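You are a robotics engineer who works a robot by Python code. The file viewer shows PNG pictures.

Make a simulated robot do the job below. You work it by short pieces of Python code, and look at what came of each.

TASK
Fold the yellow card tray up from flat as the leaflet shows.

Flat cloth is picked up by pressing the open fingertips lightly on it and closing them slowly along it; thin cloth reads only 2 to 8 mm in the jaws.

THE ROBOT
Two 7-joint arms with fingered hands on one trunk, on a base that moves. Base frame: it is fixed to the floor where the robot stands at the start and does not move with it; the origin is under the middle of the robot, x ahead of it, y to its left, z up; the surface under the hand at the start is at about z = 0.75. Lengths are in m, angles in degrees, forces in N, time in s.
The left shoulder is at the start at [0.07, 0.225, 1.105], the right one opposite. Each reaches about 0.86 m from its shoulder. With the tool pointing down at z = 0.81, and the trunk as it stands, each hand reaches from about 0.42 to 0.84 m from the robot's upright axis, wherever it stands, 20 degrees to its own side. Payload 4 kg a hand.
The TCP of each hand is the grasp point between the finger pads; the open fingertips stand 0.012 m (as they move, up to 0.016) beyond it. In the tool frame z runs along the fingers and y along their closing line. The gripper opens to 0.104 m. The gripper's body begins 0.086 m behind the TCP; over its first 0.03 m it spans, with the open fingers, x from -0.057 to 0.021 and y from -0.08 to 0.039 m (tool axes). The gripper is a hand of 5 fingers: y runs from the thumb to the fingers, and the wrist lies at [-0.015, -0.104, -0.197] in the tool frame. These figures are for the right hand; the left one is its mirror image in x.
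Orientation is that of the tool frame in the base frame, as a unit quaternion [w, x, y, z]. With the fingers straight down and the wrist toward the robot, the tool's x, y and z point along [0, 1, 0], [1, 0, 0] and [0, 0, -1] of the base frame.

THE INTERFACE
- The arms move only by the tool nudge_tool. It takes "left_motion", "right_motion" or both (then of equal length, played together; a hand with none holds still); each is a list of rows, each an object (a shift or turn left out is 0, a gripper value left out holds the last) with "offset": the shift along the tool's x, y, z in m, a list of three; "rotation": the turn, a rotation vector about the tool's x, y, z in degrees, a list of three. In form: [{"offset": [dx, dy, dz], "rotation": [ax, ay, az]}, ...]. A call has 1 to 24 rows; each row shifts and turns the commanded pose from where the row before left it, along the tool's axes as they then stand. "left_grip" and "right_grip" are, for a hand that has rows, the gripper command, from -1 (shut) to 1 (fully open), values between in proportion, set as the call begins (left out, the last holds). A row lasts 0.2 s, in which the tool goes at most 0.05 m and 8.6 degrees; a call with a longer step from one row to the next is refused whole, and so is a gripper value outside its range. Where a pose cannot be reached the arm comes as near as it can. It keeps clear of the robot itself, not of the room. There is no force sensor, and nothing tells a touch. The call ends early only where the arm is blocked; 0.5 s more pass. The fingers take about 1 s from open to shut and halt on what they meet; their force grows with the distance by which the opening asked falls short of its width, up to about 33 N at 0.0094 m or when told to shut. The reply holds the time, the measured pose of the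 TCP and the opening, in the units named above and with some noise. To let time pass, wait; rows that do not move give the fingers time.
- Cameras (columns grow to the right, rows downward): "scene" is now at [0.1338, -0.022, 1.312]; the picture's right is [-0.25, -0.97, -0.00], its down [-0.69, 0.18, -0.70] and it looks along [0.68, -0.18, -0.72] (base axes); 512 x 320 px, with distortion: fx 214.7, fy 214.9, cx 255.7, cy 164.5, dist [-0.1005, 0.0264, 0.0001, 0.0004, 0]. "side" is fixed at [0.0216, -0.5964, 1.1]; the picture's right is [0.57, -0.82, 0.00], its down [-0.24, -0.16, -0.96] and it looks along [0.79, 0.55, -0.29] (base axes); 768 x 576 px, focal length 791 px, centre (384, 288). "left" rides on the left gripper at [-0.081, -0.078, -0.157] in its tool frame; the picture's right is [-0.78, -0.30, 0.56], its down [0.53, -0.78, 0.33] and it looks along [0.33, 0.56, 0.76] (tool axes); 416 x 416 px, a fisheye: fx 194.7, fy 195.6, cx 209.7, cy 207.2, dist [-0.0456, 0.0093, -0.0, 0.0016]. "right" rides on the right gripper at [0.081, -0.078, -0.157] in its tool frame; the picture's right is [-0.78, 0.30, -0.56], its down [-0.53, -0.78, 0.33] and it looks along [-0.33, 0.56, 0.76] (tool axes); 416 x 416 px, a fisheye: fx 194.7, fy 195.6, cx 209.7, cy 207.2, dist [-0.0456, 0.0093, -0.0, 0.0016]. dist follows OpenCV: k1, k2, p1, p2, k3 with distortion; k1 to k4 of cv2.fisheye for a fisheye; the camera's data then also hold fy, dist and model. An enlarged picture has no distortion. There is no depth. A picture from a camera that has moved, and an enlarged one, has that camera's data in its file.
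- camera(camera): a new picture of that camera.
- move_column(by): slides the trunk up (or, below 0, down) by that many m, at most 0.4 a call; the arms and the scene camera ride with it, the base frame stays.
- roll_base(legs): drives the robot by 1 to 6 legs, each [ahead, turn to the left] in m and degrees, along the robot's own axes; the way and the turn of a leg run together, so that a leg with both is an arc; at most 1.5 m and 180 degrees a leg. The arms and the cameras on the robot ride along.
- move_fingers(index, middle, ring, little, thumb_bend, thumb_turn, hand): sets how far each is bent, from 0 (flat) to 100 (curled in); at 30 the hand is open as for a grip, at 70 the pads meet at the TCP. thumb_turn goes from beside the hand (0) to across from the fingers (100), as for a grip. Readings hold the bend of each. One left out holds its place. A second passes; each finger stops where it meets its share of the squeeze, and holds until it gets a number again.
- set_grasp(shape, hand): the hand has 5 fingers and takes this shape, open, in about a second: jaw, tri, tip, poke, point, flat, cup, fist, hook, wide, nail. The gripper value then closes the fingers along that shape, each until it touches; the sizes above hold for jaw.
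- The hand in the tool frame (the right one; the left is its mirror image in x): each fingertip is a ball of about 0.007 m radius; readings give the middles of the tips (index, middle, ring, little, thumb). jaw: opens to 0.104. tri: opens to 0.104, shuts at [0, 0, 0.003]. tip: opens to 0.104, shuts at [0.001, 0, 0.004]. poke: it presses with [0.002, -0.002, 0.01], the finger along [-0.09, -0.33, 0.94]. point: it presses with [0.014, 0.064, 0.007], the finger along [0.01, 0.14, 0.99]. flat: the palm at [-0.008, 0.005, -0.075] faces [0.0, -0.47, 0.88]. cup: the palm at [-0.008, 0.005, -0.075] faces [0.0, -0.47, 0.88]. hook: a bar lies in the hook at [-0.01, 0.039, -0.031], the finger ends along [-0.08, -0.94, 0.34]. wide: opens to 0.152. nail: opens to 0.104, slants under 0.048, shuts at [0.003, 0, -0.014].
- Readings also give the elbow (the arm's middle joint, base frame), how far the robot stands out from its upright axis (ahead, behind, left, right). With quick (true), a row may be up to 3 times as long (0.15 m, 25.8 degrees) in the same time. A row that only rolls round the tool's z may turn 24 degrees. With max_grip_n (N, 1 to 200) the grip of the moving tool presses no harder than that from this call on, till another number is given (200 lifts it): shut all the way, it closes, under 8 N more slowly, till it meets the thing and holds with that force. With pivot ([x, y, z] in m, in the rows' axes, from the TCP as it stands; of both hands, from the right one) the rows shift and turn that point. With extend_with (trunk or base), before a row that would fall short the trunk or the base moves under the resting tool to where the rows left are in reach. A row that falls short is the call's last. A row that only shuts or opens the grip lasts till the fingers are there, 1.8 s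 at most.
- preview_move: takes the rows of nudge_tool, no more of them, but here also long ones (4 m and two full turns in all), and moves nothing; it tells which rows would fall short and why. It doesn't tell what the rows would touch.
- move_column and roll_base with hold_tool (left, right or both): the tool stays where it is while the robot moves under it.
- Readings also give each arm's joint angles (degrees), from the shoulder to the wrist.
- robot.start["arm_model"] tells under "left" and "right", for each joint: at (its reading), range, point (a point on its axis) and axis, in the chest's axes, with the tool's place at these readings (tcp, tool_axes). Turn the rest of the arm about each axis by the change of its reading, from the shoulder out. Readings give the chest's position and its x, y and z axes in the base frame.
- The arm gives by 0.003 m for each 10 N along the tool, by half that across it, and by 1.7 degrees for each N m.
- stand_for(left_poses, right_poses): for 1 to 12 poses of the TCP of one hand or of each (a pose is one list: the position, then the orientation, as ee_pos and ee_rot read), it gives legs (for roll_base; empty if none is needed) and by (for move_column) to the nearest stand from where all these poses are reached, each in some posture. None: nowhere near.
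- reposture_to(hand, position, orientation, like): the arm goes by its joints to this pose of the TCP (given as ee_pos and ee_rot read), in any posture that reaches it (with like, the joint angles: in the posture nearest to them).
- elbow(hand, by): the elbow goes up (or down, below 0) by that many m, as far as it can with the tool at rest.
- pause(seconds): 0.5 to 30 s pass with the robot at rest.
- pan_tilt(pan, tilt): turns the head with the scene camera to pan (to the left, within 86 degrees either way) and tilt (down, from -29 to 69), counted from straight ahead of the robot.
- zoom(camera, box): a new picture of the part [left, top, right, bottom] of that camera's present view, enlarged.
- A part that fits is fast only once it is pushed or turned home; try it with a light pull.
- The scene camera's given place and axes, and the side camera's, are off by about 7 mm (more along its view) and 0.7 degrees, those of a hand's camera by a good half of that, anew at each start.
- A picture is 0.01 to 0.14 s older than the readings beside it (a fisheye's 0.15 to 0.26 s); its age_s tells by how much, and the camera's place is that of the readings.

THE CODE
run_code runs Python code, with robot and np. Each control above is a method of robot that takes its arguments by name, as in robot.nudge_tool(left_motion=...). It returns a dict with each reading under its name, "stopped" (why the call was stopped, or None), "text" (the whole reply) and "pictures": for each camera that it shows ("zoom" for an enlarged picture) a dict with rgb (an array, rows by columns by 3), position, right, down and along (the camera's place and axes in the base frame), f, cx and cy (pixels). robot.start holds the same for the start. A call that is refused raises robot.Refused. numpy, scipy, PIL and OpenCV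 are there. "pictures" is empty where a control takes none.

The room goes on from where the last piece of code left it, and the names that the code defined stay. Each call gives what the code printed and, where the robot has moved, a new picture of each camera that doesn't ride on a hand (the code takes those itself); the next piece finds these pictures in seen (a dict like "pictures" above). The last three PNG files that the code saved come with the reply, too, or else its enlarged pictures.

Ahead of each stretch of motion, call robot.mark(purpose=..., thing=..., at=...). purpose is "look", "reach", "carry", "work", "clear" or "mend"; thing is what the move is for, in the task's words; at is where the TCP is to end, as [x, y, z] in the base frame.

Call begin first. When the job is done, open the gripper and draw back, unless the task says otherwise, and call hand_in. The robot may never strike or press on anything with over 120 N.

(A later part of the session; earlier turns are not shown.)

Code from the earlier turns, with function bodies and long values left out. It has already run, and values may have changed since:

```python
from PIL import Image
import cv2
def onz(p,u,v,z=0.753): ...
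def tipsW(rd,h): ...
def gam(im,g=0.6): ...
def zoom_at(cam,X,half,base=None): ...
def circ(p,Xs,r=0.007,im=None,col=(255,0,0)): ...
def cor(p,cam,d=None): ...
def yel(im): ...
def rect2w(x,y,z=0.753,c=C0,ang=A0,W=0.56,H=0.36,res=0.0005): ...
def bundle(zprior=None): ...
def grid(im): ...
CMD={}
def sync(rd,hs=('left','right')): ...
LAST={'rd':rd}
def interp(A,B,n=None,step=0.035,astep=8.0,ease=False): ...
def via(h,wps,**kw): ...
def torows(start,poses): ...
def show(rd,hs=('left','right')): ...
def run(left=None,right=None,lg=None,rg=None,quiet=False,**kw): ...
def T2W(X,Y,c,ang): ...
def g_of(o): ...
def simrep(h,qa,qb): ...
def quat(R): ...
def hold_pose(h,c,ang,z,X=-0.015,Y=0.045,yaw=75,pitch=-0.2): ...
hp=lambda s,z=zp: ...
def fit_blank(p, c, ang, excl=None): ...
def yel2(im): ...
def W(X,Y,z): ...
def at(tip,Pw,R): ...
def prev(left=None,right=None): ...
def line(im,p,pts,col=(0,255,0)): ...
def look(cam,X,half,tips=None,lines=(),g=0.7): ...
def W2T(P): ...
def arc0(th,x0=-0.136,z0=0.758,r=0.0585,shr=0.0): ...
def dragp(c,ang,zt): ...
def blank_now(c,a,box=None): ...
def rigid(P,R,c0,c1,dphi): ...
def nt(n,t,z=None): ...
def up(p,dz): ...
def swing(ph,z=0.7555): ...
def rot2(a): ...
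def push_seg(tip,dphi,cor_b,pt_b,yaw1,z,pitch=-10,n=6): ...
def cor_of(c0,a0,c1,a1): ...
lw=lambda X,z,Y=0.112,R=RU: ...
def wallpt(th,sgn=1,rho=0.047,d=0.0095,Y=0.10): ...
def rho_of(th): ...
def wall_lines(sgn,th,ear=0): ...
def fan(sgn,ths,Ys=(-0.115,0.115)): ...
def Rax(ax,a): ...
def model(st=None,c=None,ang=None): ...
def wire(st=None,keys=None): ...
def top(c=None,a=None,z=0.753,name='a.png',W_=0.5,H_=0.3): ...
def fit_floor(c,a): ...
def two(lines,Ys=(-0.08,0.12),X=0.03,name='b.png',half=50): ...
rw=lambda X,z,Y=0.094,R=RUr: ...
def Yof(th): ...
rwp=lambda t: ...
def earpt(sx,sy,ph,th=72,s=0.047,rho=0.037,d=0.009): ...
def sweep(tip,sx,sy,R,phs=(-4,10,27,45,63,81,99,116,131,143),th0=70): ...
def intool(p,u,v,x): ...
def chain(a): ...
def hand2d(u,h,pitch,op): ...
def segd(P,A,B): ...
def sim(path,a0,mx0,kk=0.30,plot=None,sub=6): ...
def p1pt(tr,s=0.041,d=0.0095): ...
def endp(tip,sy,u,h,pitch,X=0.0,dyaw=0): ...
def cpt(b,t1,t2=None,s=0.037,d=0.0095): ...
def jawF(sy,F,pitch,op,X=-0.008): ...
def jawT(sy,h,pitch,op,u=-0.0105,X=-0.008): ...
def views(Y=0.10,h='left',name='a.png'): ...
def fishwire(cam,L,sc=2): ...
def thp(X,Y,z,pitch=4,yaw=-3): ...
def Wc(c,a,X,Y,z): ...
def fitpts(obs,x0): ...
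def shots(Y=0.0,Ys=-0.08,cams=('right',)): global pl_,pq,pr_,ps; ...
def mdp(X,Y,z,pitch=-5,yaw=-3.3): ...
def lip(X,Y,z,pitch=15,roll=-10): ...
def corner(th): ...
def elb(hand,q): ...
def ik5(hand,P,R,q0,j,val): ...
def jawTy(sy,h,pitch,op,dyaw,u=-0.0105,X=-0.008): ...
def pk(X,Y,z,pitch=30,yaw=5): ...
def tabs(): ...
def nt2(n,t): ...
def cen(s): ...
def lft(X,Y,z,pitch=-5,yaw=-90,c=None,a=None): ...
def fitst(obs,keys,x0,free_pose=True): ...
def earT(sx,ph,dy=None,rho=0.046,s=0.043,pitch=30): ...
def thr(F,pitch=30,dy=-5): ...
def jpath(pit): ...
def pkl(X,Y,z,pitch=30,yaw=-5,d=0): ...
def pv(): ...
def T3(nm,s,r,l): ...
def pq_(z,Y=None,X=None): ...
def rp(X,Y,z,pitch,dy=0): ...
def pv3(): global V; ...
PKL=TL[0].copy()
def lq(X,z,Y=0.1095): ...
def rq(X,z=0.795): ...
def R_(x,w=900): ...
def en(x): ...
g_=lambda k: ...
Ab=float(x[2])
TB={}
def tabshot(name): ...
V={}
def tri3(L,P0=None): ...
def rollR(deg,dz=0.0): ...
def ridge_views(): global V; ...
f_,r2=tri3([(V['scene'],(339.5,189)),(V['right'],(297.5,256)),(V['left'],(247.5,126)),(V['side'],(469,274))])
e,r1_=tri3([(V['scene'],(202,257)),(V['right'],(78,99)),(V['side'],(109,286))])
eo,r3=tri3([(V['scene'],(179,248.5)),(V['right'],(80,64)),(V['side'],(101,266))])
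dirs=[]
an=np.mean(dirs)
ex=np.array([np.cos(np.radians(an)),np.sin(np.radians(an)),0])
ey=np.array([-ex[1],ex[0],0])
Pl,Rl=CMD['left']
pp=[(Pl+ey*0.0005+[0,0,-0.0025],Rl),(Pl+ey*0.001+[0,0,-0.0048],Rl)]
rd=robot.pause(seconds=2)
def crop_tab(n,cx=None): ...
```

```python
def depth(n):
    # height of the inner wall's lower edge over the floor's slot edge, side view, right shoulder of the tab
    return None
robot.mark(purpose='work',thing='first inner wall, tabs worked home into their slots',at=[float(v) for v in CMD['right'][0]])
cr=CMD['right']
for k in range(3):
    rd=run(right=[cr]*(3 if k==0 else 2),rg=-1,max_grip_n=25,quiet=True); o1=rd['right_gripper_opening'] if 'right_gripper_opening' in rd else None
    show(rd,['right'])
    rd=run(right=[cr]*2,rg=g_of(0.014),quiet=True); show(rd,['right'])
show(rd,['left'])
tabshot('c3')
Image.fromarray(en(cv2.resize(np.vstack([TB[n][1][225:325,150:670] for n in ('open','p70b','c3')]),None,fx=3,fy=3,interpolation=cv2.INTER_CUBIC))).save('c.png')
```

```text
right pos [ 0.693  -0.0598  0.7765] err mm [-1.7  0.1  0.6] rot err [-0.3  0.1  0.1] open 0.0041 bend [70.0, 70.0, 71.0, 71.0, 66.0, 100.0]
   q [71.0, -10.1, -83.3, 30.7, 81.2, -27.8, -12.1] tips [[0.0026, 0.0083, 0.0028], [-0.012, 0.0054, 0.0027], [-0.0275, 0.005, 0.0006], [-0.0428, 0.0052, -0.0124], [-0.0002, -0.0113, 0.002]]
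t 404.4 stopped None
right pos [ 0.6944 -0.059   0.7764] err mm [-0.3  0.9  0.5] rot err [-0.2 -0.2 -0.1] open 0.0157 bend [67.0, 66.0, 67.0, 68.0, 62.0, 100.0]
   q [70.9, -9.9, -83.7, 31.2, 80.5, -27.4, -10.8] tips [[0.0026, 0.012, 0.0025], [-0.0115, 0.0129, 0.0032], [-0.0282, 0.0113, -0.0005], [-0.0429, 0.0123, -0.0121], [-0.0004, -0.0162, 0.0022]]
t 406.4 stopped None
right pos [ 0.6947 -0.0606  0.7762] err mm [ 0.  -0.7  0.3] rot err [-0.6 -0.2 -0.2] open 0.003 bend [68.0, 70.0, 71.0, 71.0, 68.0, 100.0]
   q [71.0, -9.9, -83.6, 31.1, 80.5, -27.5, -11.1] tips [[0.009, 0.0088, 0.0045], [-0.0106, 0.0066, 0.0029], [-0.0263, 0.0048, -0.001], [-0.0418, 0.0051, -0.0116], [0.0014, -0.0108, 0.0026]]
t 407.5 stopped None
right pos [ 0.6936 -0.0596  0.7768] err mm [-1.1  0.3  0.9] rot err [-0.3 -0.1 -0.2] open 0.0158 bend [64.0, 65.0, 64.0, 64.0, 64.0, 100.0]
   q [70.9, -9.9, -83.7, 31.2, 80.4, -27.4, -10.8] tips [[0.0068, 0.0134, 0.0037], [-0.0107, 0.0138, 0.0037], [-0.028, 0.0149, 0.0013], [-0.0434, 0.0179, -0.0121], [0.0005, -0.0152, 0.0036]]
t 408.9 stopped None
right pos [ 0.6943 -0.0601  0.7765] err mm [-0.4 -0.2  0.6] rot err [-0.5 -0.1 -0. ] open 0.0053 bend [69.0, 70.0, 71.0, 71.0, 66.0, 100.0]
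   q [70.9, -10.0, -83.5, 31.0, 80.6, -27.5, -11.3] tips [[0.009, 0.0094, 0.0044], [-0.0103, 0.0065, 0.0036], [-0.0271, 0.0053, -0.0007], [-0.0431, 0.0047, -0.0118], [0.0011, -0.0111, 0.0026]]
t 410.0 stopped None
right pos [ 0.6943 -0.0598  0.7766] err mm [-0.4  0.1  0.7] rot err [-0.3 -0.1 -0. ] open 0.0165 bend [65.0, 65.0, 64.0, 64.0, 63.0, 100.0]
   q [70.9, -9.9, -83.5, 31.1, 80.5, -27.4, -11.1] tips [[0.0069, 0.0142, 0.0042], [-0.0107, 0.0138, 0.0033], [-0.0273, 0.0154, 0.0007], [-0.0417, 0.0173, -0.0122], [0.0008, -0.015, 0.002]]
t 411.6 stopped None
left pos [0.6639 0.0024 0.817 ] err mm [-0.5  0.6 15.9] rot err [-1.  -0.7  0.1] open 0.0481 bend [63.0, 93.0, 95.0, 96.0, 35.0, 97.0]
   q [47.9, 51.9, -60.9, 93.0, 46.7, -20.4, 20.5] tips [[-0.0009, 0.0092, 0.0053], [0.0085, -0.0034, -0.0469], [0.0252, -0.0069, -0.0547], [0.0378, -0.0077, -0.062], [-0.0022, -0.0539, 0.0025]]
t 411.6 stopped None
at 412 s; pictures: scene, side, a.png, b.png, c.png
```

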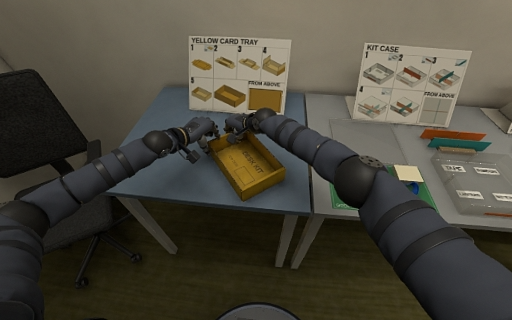

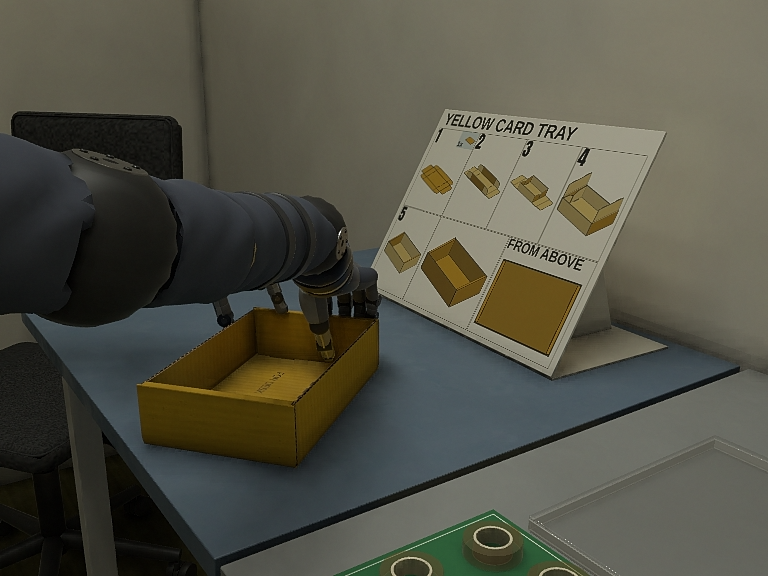

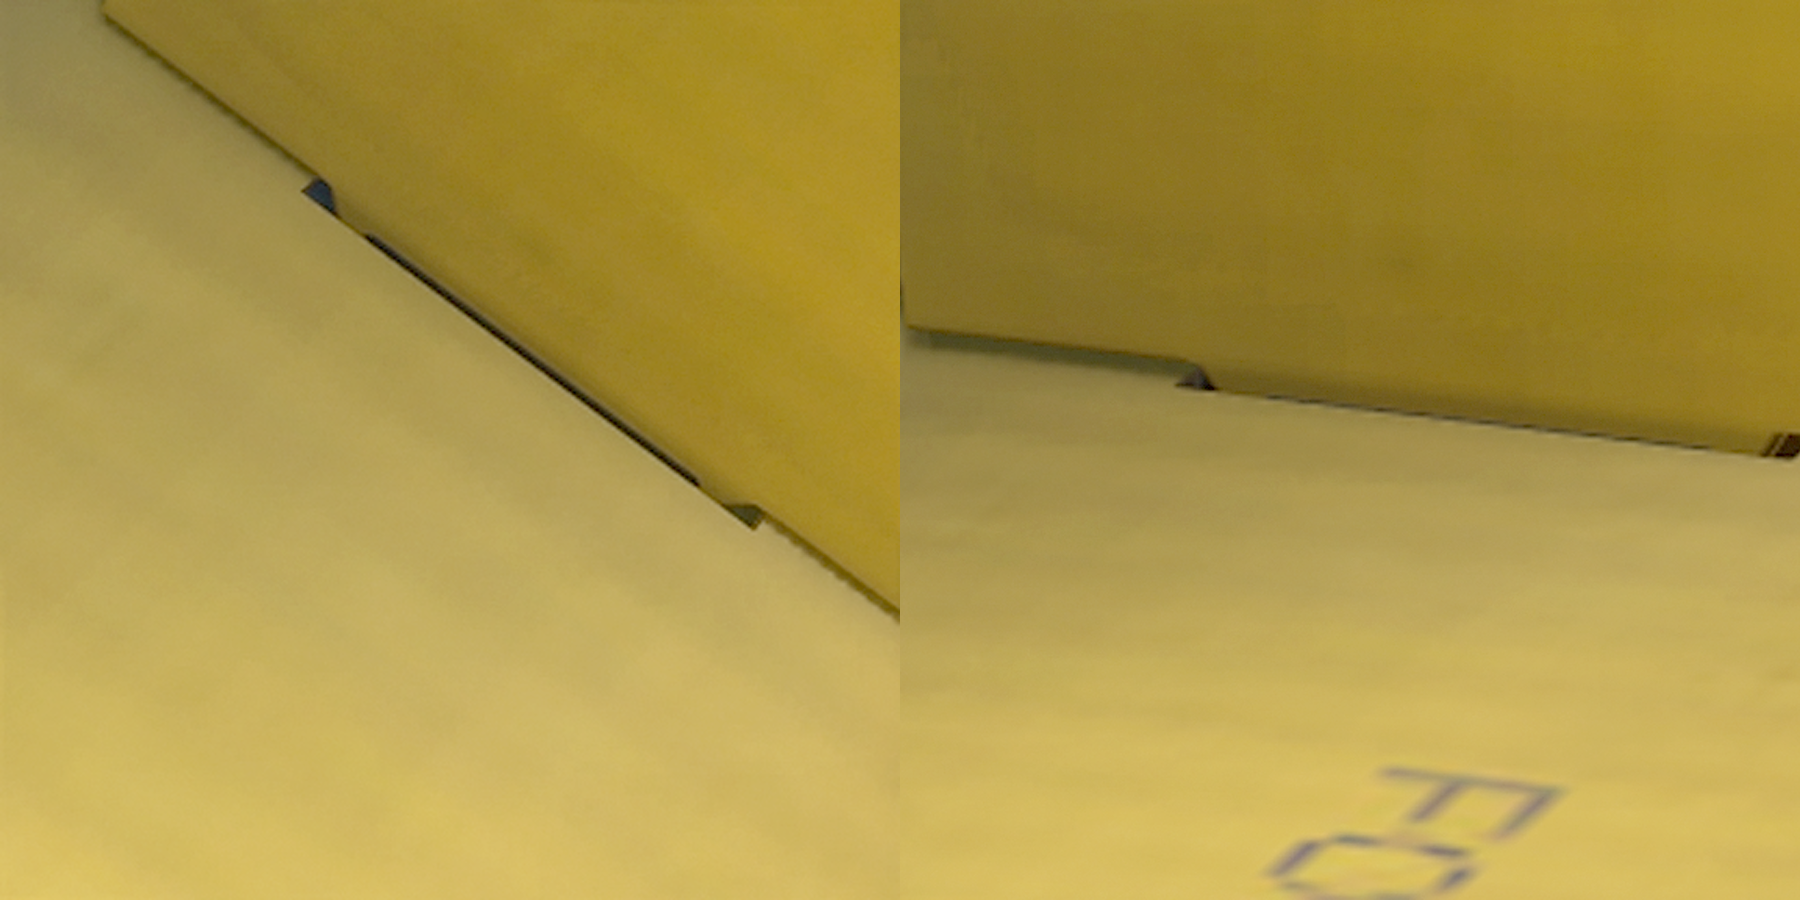

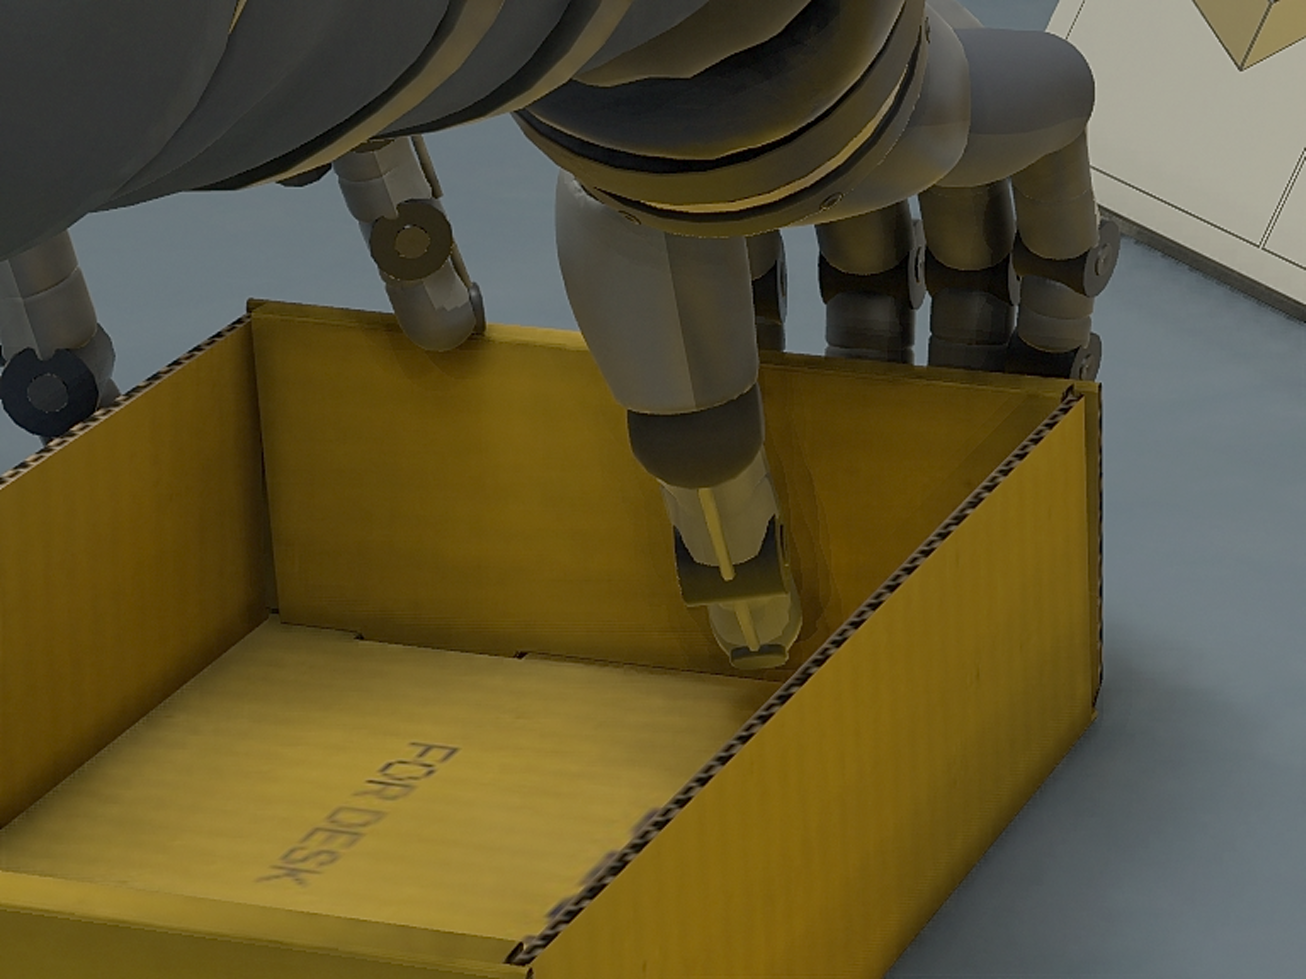

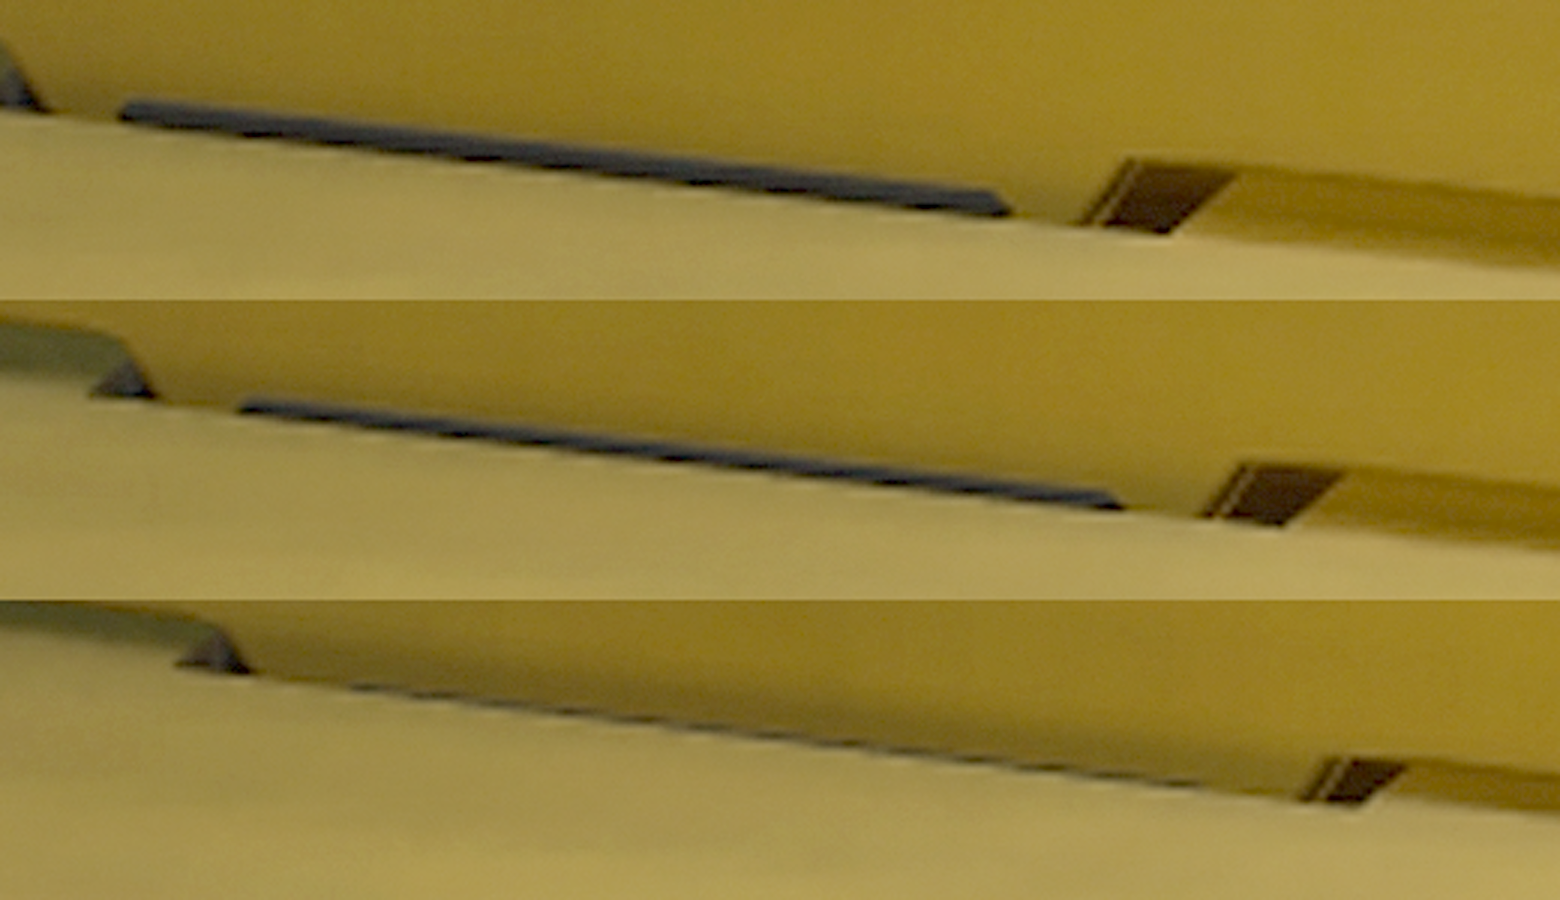

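```python
ridge_views()
```

```text
at 412 s; pictures: a.png, b.png, c.png
```

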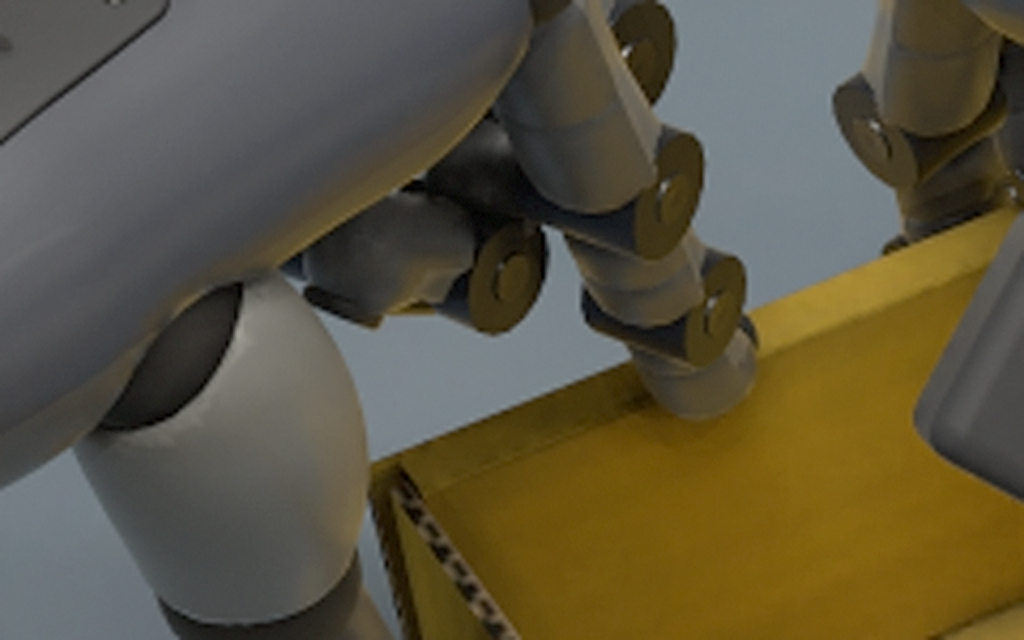

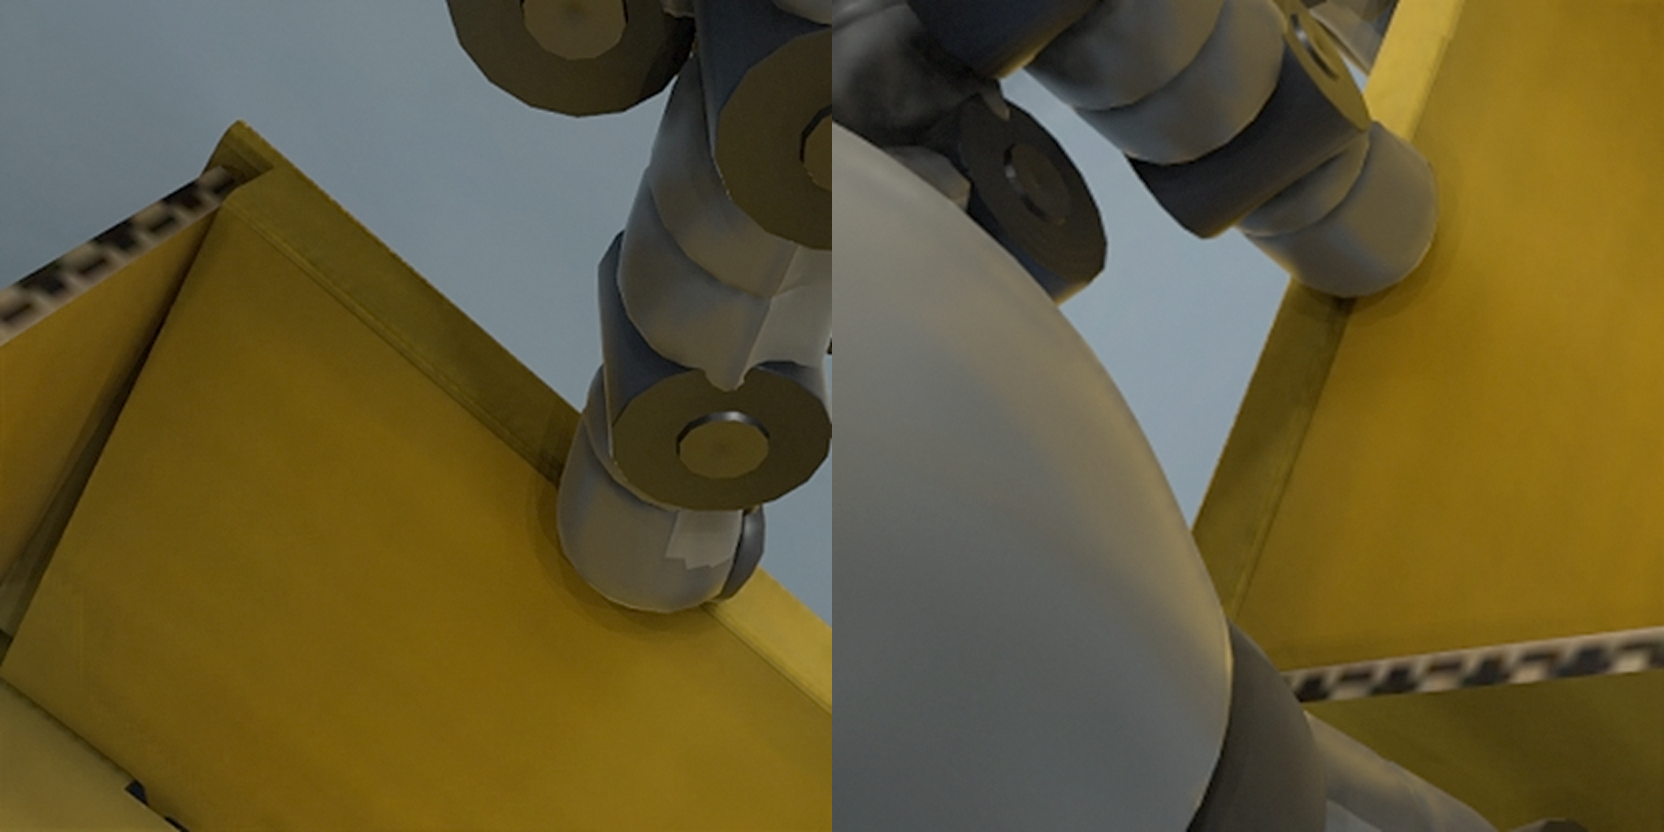

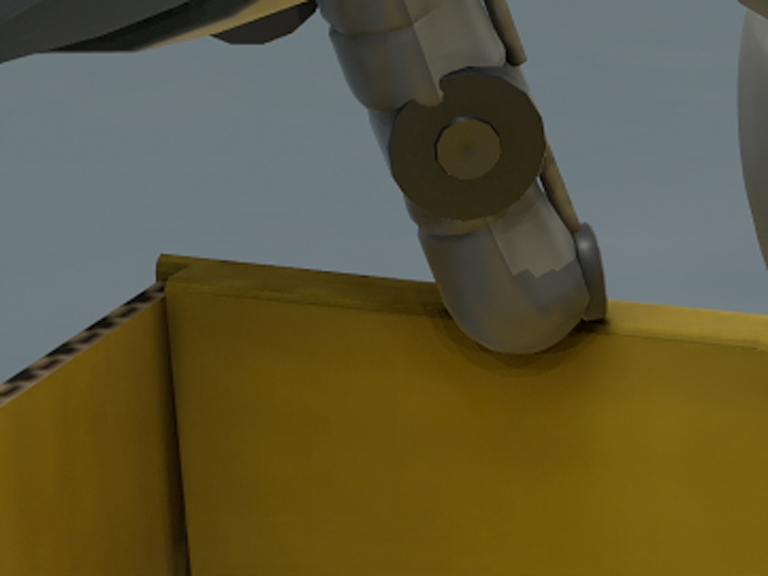

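```python
robot.mark(purpose='work',thing='first inner wall, tabs worked home into their slots',at=[float(v) for v in CMD['right'][0]])
for k in range(4):
    rd=run(right=[cr],rg=-1,max_grip_n=25,quiet=True)
    if rd['stopped']: break
    rd=run(right=[cr],rg=g_of(0.018),quiet=True)
    tl=W2T(tipsW(rd,'left'))[0]; print(np.round(tl,4))
    if rd['stopped'] or tl[2]<0.811: break
show(rd,['left','right'])
tabshot('c7')
Image.fromarray(en(cv2.resize(np.vstack([TB[n][1][215:315,200:720] for n in ('p70b','c3','c7')]),None,fx=3,fy=3,interpolation=cv2.INTER_CUBIC))).save('c.png')
```

```text
[-0.0314  0.1162  0.815 ]
[-0.0311  0.1159  0.8151]
[-0.031   0.1159  0.8151]
[-0.0324  0.115   0.8161]
left pos [0.6634 0.0015 0.8162] err mm [-1.  -0.3 15.1] rot err [-1.2 -0.6  0.1] open 0.0478 bend [64.0, 93.0, 95.0, 96.0, 35.0, 97.0]
   q [47.9, 51.8, -60.9, 92.9, 46.8, -20.4, 20.5] tips [[-0.0009, 0.0092, 0.0053], [0.0085, -0.0034, -0.0469], [0.0252, -0.0069, -0.0547], [0.0378, -0.0077, -0.062], [-0.0022, -0.0539, 0.0025]]
right pos [ 0.6935 -0.0591  0.7753] err mm [-1.2  0.8 -0.6] rot err [-0.1 -0.2 -0.1] open 0.0165 bend [63.0, 63.0, 63.0, 63.0, 64.0, 100.0]
   q [70.9, -9.9, -83.6, 31.2, 80.3, -27.4, -10.9] tips [[0.0056, 0.0162, 0.004], [-0.0118, 0.0161, 0.004], [-0.0269, 0.0166, -0.0008], [-0.0434, 0.0187, -0.0112], [0.0006, -0.0169, 0.0034]]
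t 421.1 stopped None
at 421 s; pictures: scene, side, a.png, b.png, c.png
```

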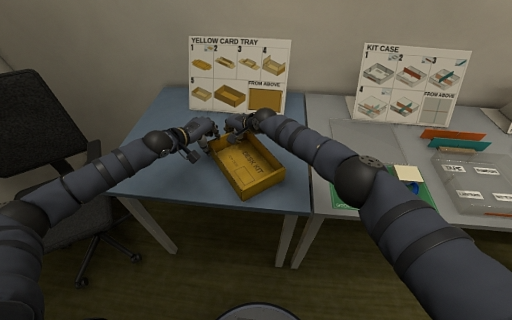

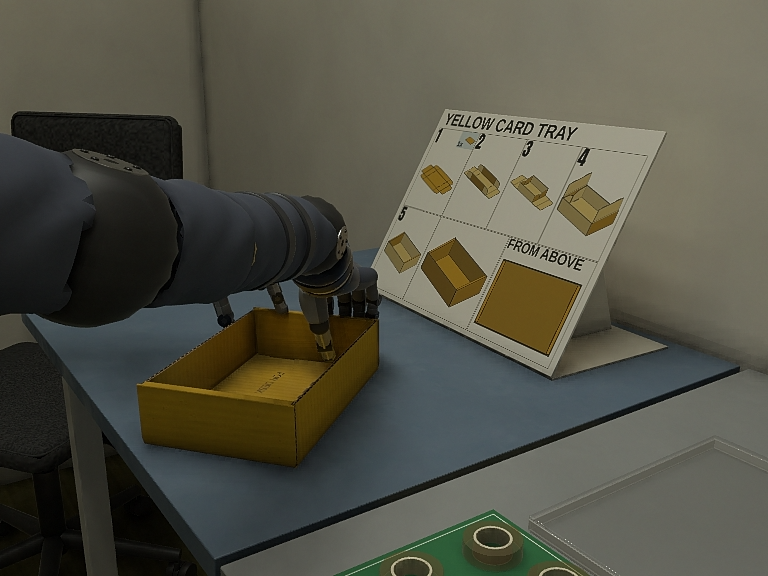

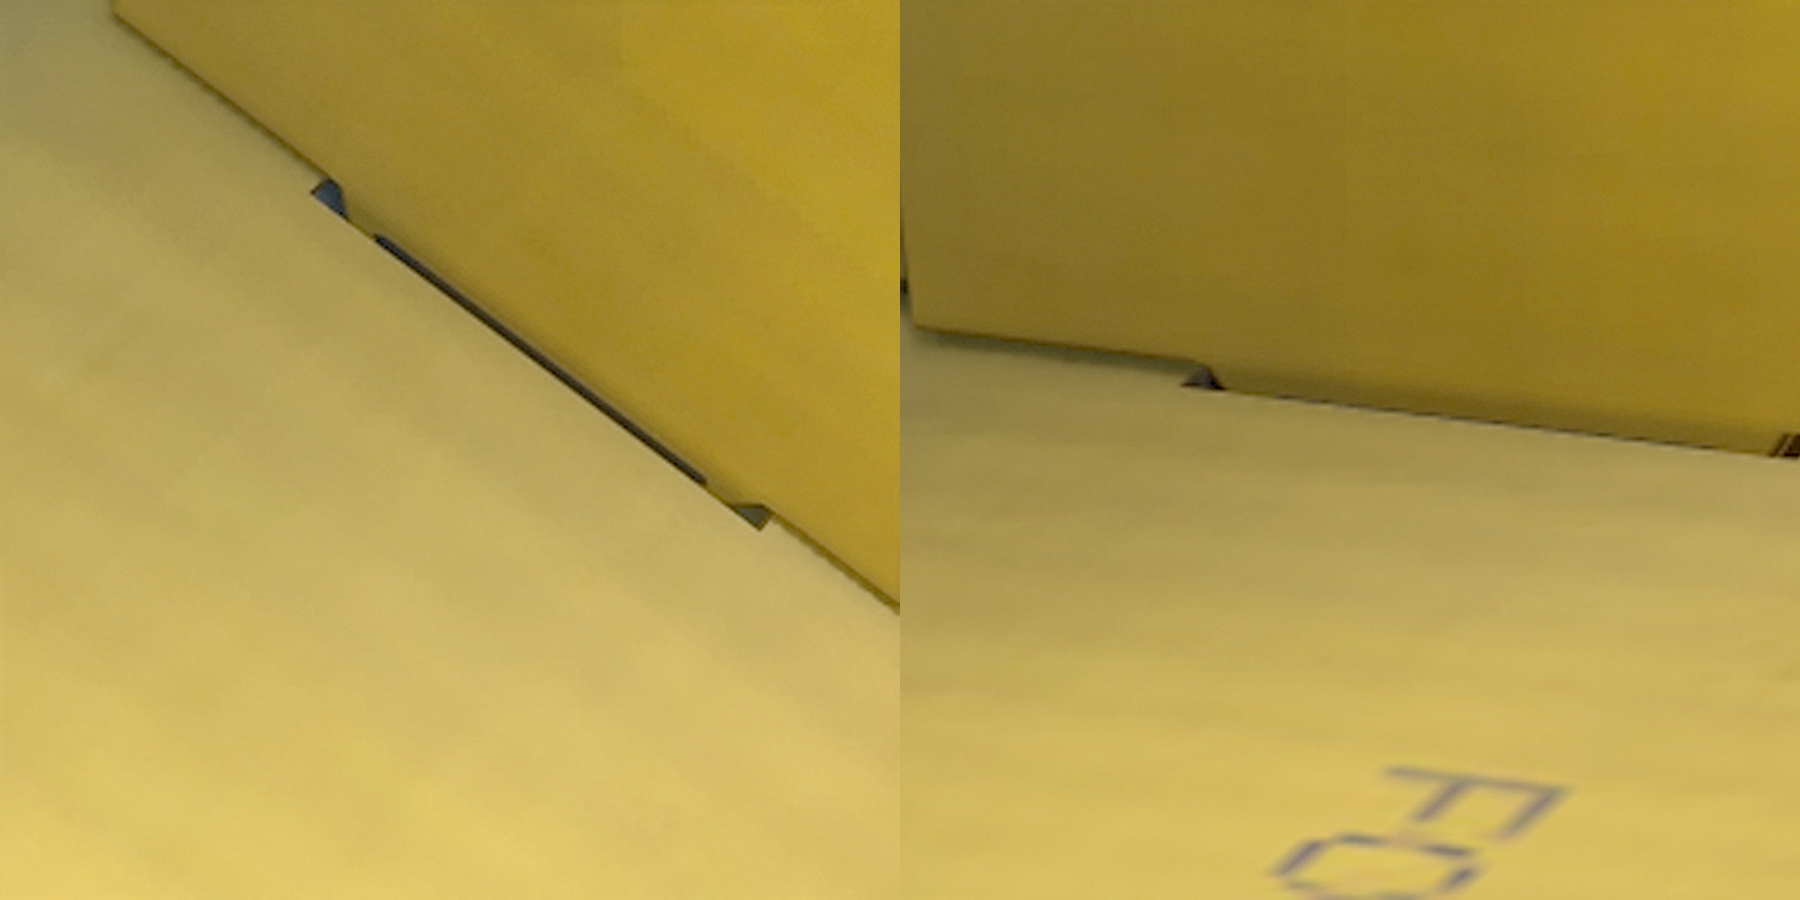

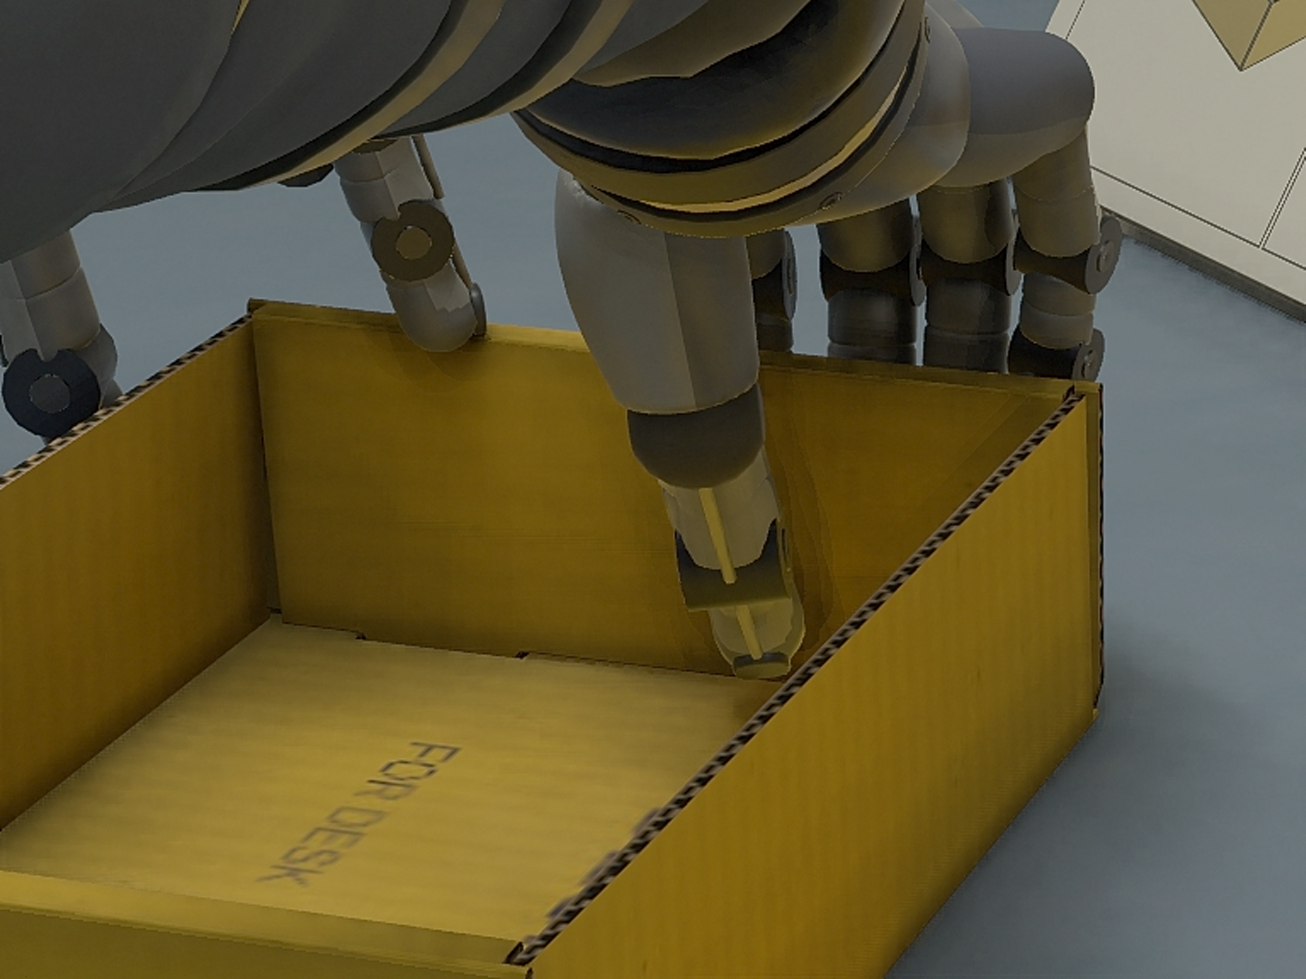

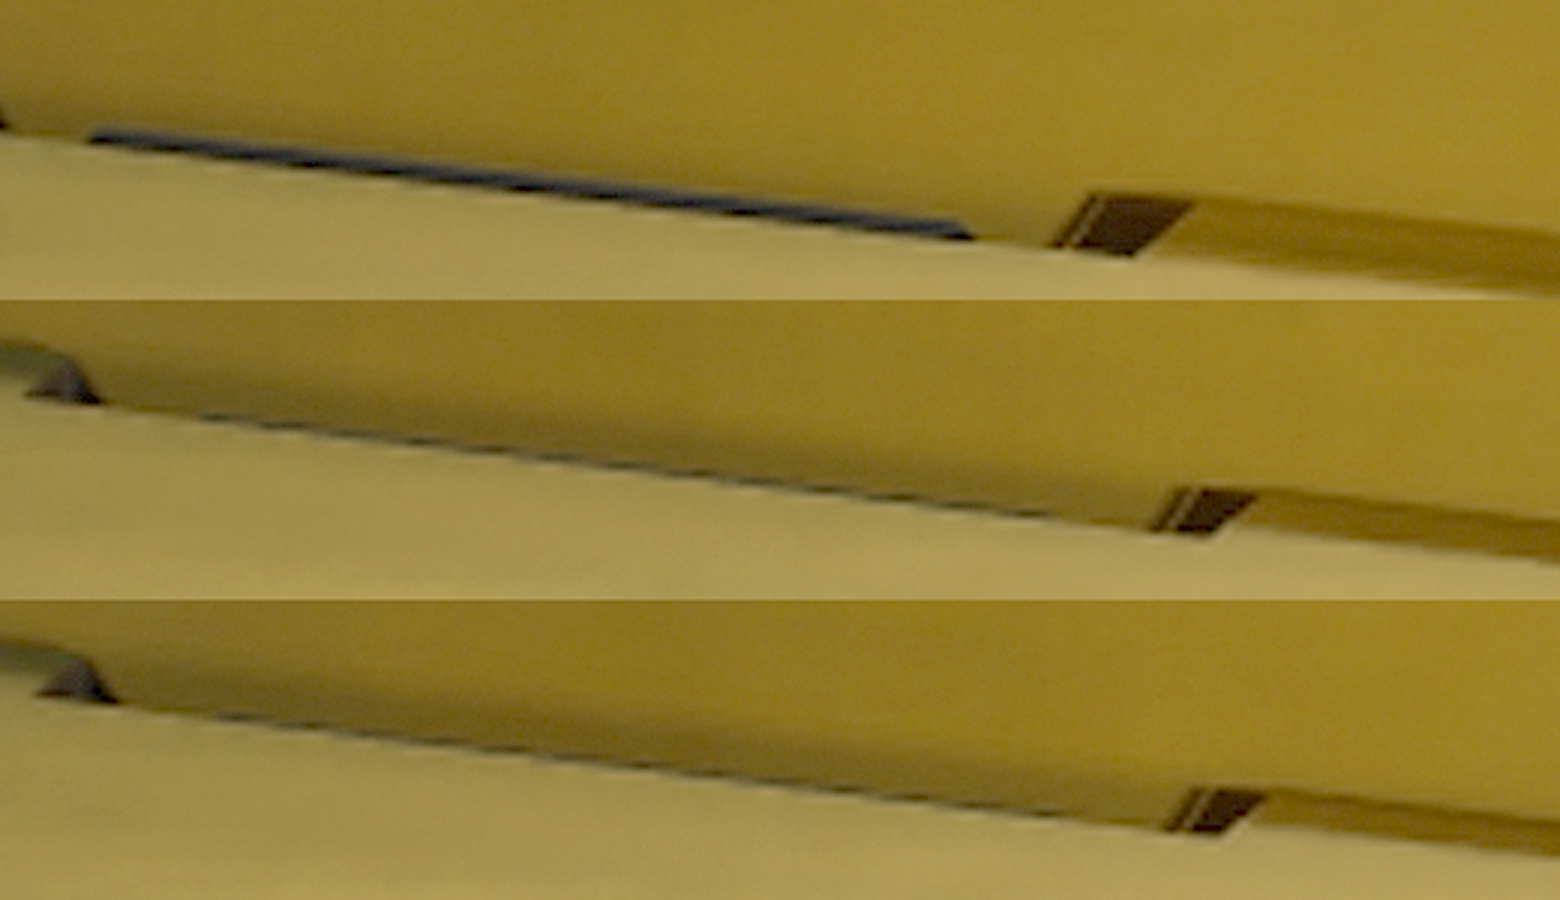

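```python
Pl,Rl=CMD['left']
Lu=[(Pl+[0,0,dz],Rl) for dz in (0.006,0.013,0.022,0.040,0.062)]
robot.mark(purpose='clear',thing='first end wall of the yellow card tray',at=[float(v) for v in Lu[-1][0]])
rd=run(left=Lu,right=[cr]*5,rg=g_of(0.042),max_grip_n=200)
print(np.round(W2T(tipsW(rd,'left'))[[0,4]],4)); print(np.round(W2T(tipsW(rd,'right')),4))
tabshot('rel')
y_=look('left',W(0.0,-0.11,0.765),36)
Image.fromarray(en(cv2.resize(np.vstack([TB[n][1][215:315,200:720] for n in ('p70b','c7','rel')]),None,fx=3,fy=3,interpolation=cv2.INTER_CUBIC))).save('c.png')
```

```text
left pos [0.6651 0.0053 0.862 ] err mm [ 0.7  3.5 -1.1] rot err [0.2 0.5 0.2] open 0.0484 bend [70.0, 93.0, 95.0, 96.0, 30.0, 97.0]
   q [53.3, 54.3, -60.8, 97.0, 52.2, -27.2, 19.5] tips [[-0.002, 0.0037, 0.004], [0.0085, -0.0034, -0.0469], [0.0252, -0.0069, -0.0547], [0.0378, -0.0077, -0.062], [0.0001, -0.0603, 0.0009]]
right pos [ 0.6957 -0.059   0.7733] err mm [ 1.   0.9 -2.6] rot err [-0.1 -0.  -0.1] open 0.0404 bend [53.0, 54.0, 54.0, 54.0, 55.0, 100.0]
   q [71.0, -10.0, -83.6, 31.1, 80.3, -27.4, -10.8] tips [[0.0066, 0.0276, 0.004], [-0.0101, 0.0284, 0.0043], [-0.0268, 0.0281, -0.0005], [-0.0431, 0.031, -0.0119], [0.0, -0.029, 0.0034]]
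t 422.6 stopped None
[[-0.0401  0.1158  0.8602]
 [-0.0969  0.1031  0.8333]]
[[0.0191 0.1432 0.7766]
 [0.0358 0.144  0.7765]
 [0.0525 0.1425 0.7811]
 [0.0687 0.1423 0.7929]
 [0.0256 0.0884 0.7625]]
at 423 s; pictures: scene, side, a.png, b.png, c.png
```

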